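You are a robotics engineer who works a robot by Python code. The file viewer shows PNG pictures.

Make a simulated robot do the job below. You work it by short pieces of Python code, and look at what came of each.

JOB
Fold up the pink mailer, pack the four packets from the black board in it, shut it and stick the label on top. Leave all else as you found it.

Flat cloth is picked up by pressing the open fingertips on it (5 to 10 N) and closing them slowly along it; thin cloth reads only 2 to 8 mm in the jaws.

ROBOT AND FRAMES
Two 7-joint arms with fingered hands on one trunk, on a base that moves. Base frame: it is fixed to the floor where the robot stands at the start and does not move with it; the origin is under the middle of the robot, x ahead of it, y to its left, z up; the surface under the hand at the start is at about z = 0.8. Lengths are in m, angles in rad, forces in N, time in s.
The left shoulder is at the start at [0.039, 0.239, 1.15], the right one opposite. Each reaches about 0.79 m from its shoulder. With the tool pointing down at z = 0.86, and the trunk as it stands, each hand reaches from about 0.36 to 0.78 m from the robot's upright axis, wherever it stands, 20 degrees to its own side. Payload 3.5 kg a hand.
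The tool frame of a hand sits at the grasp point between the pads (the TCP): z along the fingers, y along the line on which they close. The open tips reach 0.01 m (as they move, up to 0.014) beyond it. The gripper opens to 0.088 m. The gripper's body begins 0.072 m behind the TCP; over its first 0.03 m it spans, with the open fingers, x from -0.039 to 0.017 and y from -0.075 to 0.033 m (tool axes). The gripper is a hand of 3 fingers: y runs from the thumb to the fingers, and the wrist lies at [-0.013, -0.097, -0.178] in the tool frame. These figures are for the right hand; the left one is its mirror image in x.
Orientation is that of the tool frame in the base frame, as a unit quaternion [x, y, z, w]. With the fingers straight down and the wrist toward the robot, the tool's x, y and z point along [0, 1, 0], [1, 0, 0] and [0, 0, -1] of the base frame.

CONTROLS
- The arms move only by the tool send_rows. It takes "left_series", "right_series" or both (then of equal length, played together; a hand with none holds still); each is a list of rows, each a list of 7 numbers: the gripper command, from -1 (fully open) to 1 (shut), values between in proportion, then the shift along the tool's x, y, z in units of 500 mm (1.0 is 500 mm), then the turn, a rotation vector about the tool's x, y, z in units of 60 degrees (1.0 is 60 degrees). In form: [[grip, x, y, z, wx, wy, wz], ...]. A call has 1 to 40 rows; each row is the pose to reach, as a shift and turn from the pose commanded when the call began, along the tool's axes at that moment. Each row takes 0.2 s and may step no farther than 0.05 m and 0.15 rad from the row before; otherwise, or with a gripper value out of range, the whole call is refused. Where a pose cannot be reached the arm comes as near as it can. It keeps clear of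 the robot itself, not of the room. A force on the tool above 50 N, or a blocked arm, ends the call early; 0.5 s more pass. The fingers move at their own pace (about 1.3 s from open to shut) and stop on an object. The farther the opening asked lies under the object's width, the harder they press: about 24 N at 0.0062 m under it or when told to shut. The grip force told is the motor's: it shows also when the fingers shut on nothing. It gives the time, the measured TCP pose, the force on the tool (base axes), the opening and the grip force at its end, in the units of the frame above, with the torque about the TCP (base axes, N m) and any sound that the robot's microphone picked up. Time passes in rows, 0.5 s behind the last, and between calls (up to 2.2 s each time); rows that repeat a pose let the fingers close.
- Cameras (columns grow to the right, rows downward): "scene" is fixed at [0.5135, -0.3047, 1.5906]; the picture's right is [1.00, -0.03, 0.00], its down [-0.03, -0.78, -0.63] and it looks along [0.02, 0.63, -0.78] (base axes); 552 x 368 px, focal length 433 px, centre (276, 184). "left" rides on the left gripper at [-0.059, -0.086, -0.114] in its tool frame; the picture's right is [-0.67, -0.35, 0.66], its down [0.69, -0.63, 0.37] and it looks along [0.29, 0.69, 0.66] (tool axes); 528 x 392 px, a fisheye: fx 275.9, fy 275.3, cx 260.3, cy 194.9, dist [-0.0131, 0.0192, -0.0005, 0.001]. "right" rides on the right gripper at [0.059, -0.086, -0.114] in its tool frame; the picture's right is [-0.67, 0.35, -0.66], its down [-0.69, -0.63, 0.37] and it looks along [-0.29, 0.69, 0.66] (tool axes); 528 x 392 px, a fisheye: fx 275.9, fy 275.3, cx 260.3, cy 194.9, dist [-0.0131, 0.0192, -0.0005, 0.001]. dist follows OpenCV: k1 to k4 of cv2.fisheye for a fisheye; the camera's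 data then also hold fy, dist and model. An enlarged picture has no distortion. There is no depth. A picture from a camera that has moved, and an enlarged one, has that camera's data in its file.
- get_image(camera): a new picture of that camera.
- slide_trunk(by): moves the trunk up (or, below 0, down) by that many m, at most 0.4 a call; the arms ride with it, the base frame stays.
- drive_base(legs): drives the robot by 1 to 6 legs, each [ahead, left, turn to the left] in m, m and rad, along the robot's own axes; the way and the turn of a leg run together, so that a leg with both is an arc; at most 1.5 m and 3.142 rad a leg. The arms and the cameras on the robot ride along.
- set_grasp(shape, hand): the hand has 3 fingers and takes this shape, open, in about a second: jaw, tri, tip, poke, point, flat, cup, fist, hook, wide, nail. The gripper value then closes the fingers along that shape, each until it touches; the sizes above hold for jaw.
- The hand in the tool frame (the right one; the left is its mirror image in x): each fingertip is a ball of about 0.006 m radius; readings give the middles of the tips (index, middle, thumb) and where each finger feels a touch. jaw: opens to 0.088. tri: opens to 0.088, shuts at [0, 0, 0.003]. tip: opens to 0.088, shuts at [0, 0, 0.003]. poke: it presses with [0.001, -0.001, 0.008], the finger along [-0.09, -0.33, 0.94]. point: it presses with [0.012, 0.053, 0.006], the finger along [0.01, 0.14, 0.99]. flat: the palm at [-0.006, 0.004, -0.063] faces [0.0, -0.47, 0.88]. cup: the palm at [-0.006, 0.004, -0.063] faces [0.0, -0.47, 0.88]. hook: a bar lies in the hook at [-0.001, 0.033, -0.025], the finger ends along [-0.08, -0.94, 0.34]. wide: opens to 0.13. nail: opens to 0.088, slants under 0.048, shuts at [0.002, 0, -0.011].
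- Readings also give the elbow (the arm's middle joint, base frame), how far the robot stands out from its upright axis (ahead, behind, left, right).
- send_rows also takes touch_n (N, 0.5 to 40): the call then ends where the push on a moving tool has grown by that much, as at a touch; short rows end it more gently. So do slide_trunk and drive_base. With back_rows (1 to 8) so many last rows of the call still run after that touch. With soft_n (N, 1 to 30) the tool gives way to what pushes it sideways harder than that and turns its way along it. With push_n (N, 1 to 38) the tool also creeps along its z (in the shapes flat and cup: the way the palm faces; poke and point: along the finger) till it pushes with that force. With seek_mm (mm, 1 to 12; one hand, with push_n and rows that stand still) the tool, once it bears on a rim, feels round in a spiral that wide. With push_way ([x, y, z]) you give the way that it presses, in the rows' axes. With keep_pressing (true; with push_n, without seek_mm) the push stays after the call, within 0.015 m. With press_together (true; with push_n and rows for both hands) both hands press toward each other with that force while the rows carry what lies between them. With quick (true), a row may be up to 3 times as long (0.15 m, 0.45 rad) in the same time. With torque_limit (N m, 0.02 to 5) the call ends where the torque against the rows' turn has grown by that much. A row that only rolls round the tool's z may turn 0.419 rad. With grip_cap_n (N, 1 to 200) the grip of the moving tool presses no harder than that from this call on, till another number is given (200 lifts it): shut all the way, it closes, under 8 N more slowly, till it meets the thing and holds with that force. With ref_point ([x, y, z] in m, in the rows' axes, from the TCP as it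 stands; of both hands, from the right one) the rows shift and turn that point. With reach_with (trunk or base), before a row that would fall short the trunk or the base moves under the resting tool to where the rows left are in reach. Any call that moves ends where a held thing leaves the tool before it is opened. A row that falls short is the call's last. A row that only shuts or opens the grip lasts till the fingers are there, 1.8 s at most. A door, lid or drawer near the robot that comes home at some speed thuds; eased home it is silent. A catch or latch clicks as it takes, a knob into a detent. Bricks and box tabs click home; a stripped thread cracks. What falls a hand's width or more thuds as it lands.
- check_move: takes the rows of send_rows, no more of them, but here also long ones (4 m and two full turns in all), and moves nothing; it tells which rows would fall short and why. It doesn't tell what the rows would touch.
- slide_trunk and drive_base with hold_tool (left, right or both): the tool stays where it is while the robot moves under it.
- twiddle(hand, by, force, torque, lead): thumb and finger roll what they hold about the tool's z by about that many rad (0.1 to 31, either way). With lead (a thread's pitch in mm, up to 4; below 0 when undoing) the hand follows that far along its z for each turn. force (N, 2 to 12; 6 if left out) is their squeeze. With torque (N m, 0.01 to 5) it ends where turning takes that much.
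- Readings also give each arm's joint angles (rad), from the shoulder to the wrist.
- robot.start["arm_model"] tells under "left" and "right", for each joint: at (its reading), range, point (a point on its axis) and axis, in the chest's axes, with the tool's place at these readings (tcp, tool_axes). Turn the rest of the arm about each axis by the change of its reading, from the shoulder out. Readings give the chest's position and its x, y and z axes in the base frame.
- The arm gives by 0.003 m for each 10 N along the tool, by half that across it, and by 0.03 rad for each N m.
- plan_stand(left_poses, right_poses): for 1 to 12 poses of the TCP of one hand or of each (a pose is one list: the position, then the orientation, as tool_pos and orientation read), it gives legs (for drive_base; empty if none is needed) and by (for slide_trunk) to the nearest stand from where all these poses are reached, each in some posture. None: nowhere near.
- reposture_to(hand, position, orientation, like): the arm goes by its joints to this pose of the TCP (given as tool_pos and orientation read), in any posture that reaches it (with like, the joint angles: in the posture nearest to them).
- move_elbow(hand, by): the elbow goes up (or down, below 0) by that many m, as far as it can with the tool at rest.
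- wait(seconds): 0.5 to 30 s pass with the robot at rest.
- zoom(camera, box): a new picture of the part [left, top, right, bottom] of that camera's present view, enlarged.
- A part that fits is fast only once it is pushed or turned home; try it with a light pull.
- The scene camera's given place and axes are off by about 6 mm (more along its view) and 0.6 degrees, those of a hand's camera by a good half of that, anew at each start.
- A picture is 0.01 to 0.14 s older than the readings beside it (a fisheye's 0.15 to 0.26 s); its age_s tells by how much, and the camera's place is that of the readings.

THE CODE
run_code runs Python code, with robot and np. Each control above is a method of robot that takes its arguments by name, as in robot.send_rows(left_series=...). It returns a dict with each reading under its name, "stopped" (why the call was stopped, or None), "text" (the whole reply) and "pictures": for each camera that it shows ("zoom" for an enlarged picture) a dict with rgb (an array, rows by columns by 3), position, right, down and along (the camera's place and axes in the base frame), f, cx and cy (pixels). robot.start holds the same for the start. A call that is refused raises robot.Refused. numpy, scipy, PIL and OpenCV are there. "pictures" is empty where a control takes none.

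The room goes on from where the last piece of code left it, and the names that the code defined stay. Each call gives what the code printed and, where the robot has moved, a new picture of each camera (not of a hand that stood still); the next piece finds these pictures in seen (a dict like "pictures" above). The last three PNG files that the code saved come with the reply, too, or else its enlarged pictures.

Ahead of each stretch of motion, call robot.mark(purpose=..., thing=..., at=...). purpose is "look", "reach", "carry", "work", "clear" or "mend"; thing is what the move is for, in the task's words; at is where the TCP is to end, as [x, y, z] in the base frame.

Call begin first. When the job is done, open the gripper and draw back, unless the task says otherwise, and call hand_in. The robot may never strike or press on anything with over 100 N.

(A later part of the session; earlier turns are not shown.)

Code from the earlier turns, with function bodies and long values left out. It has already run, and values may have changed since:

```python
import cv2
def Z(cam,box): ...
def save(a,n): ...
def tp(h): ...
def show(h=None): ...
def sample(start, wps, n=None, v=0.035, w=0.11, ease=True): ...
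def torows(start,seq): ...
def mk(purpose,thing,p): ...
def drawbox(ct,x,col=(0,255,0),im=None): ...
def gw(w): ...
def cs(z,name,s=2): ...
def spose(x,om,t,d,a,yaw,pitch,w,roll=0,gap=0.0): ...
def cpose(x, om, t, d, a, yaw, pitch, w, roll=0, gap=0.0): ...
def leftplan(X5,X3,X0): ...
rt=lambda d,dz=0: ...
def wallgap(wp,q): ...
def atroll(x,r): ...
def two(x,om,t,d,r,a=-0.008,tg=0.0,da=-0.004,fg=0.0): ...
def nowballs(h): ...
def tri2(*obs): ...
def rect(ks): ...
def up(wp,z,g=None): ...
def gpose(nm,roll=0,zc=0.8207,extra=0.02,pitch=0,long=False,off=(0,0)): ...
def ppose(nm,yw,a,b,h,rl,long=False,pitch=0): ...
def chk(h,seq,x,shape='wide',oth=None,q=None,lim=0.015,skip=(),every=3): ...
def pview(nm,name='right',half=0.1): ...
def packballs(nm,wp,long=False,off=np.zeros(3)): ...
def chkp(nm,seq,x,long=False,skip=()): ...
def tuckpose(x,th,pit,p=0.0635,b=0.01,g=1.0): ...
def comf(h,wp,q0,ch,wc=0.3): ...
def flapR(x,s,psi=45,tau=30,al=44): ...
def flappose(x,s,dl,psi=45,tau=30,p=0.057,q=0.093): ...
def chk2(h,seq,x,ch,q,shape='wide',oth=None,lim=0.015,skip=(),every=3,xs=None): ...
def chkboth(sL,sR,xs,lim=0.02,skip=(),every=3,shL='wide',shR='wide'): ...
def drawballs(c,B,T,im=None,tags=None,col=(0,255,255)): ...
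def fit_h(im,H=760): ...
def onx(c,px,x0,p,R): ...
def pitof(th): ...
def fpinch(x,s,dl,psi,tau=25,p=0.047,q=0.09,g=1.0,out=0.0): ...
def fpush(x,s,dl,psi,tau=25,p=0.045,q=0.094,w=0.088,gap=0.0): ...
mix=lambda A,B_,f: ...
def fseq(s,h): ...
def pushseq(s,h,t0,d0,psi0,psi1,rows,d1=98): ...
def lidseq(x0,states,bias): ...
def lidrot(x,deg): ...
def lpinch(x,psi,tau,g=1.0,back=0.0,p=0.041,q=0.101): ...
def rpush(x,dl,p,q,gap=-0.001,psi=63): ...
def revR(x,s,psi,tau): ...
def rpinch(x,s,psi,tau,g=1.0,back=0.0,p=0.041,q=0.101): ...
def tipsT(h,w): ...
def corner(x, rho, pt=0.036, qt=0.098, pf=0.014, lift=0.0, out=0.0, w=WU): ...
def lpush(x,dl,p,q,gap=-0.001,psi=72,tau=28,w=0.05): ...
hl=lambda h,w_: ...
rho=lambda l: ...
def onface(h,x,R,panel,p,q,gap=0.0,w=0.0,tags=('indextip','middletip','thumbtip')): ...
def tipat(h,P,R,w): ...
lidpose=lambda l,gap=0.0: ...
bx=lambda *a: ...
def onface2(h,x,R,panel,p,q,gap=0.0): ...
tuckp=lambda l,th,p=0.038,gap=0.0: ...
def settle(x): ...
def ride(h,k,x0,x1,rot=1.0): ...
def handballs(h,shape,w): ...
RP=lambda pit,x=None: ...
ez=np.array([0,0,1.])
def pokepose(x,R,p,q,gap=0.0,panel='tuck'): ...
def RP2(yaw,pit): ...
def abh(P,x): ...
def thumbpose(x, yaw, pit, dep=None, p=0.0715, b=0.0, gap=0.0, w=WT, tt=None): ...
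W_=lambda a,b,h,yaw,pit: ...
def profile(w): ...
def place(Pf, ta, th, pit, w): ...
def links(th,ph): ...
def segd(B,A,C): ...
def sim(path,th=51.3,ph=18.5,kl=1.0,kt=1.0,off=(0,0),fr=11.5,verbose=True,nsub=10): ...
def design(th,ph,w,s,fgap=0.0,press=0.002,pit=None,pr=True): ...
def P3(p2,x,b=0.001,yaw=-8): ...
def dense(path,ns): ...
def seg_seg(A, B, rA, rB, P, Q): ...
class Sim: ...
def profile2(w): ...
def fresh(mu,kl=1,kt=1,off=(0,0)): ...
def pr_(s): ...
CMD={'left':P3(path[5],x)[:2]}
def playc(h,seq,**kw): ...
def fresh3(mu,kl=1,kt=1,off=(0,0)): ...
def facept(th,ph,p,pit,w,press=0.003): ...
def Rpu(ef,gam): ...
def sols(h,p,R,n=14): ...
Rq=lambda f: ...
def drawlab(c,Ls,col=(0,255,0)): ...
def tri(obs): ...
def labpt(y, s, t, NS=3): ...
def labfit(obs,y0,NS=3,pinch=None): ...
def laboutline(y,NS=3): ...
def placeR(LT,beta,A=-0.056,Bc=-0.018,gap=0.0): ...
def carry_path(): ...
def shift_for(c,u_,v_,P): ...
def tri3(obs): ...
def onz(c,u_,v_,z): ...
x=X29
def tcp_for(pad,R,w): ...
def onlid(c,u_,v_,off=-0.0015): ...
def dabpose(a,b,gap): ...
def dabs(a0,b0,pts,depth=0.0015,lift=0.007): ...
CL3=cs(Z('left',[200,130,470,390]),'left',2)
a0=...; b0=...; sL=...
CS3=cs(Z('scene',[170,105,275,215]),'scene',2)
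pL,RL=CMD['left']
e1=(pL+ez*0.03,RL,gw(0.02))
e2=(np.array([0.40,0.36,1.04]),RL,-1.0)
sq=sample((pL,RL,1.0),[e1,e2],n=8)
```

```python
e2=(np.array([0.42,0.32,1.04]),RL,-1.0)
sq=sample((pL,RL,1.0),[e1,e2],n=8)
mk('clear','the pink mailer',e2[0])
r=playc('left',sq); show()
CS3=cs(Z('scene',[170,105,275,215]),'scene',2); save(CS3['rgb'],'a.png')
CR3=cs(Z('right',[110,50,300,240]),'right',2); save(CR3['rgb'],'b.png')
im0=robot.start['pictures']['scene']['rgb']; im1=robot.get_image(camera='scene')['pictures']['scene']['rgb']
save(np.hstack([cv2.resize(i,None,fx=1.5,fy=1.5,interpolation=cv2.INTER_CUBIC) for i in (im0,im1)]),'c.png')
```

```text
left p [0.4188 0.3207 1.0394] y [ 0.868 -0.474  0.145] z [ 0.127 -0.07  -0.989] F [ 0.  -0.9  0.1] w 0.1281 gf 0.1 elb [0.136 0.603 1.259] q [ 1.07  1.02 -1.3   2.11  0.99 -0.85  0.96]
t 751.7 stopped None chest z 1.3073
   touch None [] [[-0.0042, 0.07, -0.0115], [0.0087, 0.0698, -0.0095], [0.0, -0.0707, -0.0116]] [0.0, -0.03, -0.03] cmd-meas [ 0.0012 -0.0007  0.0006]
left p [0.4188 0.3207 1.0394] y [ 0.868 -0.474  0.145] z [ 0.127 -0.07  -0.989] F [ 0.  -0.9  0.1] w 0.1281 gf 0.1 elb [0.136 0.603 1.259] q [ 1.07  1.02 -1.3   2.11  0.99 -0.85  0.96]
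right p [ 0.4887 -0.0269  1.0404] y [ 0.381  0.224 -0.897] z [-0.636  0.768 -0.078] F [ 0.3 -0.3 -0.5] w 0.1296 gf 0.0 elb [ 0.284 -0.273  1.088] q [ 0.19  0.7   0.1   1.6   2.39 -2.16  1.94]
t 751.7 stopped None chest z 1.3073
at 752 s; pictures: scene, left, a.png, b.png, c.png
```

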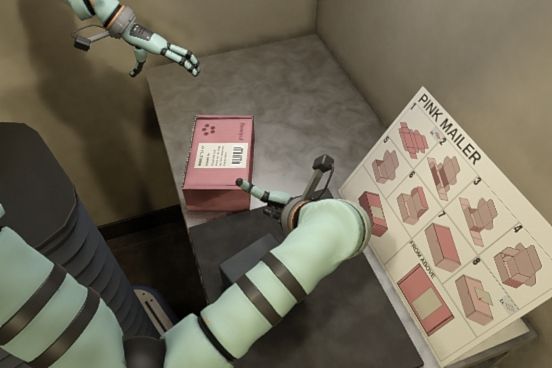

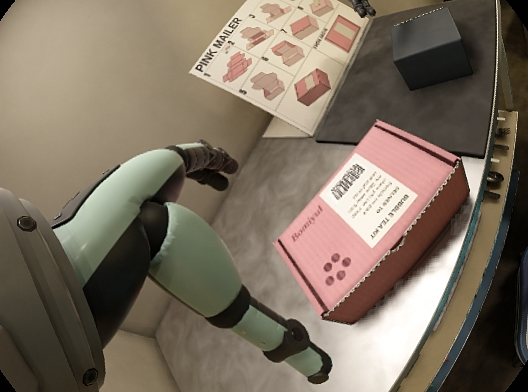

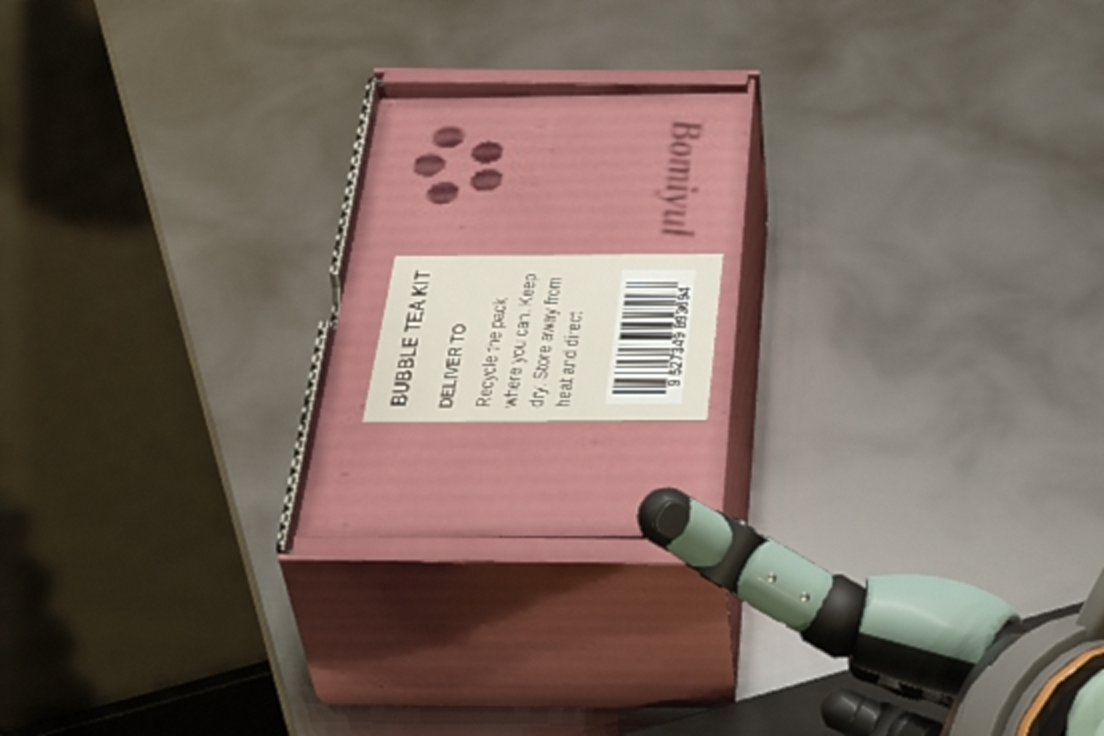

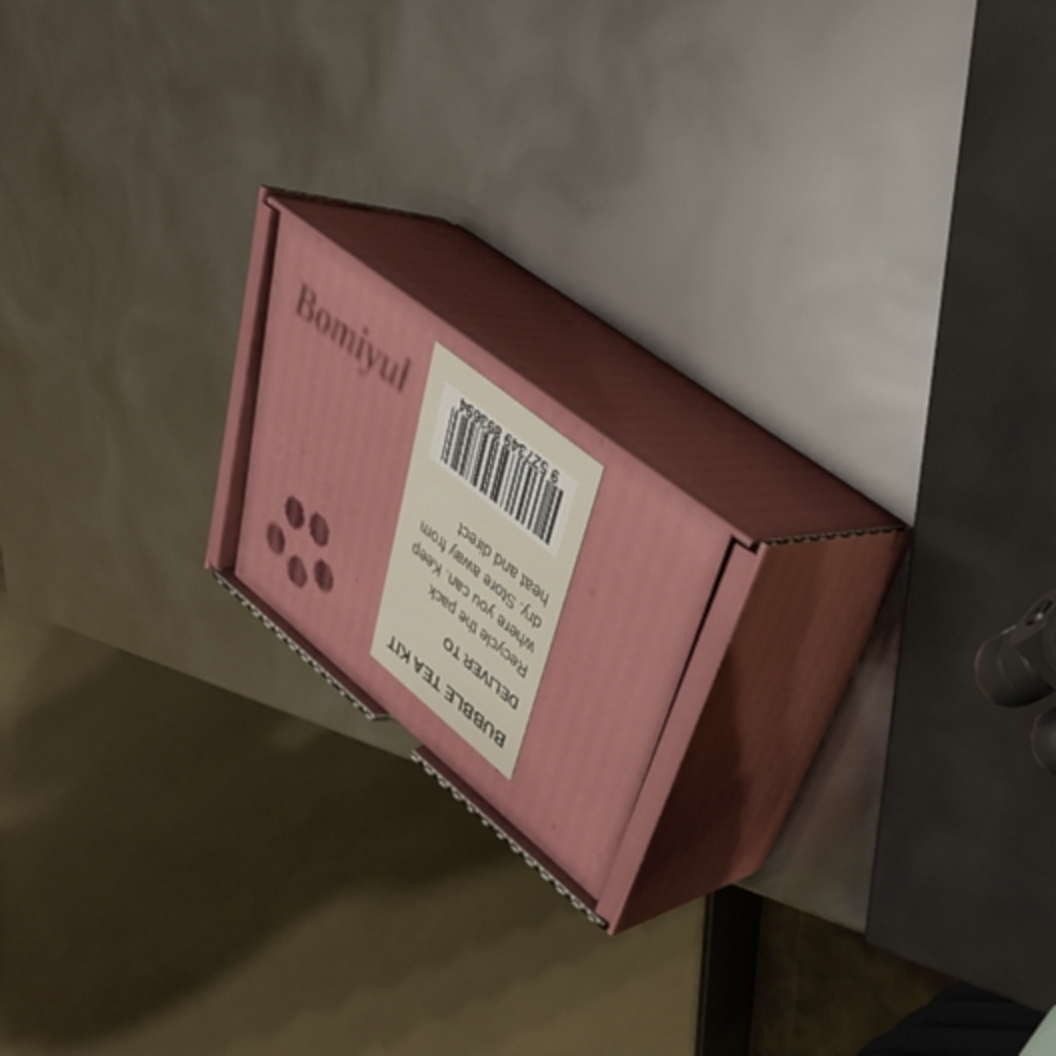

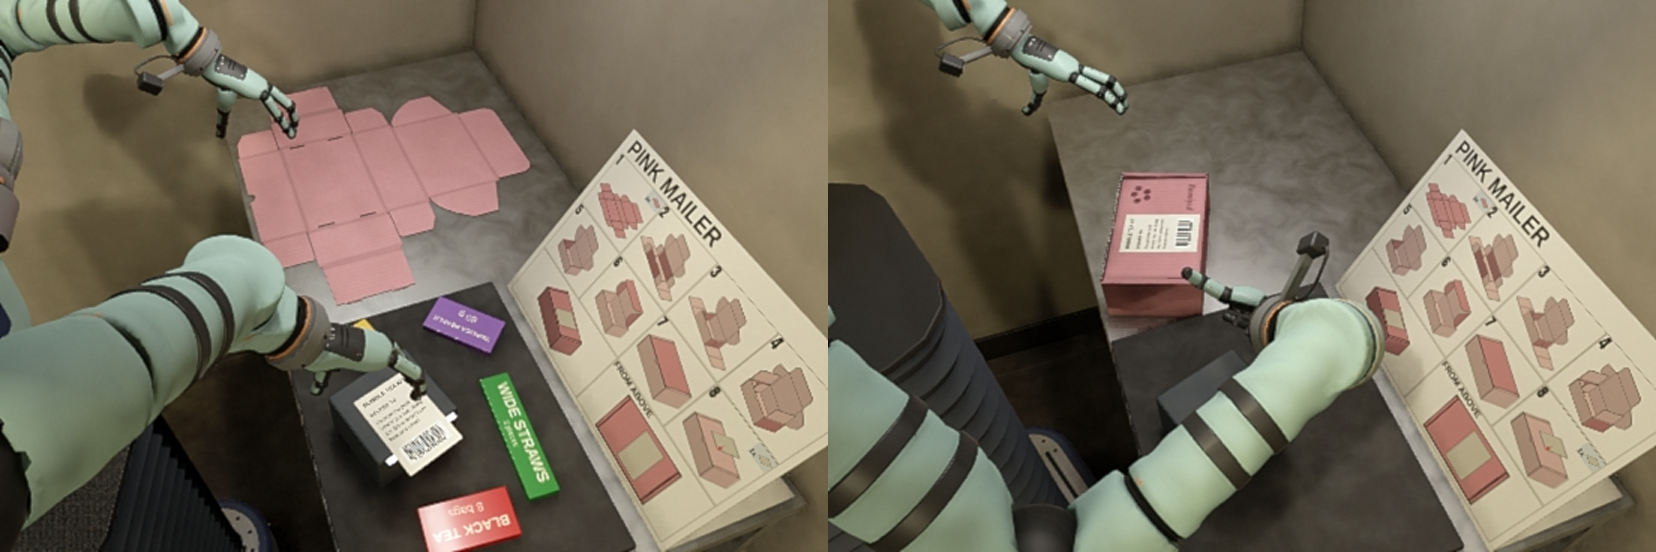

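Request:
hand_in()

```text
Handed in.
```

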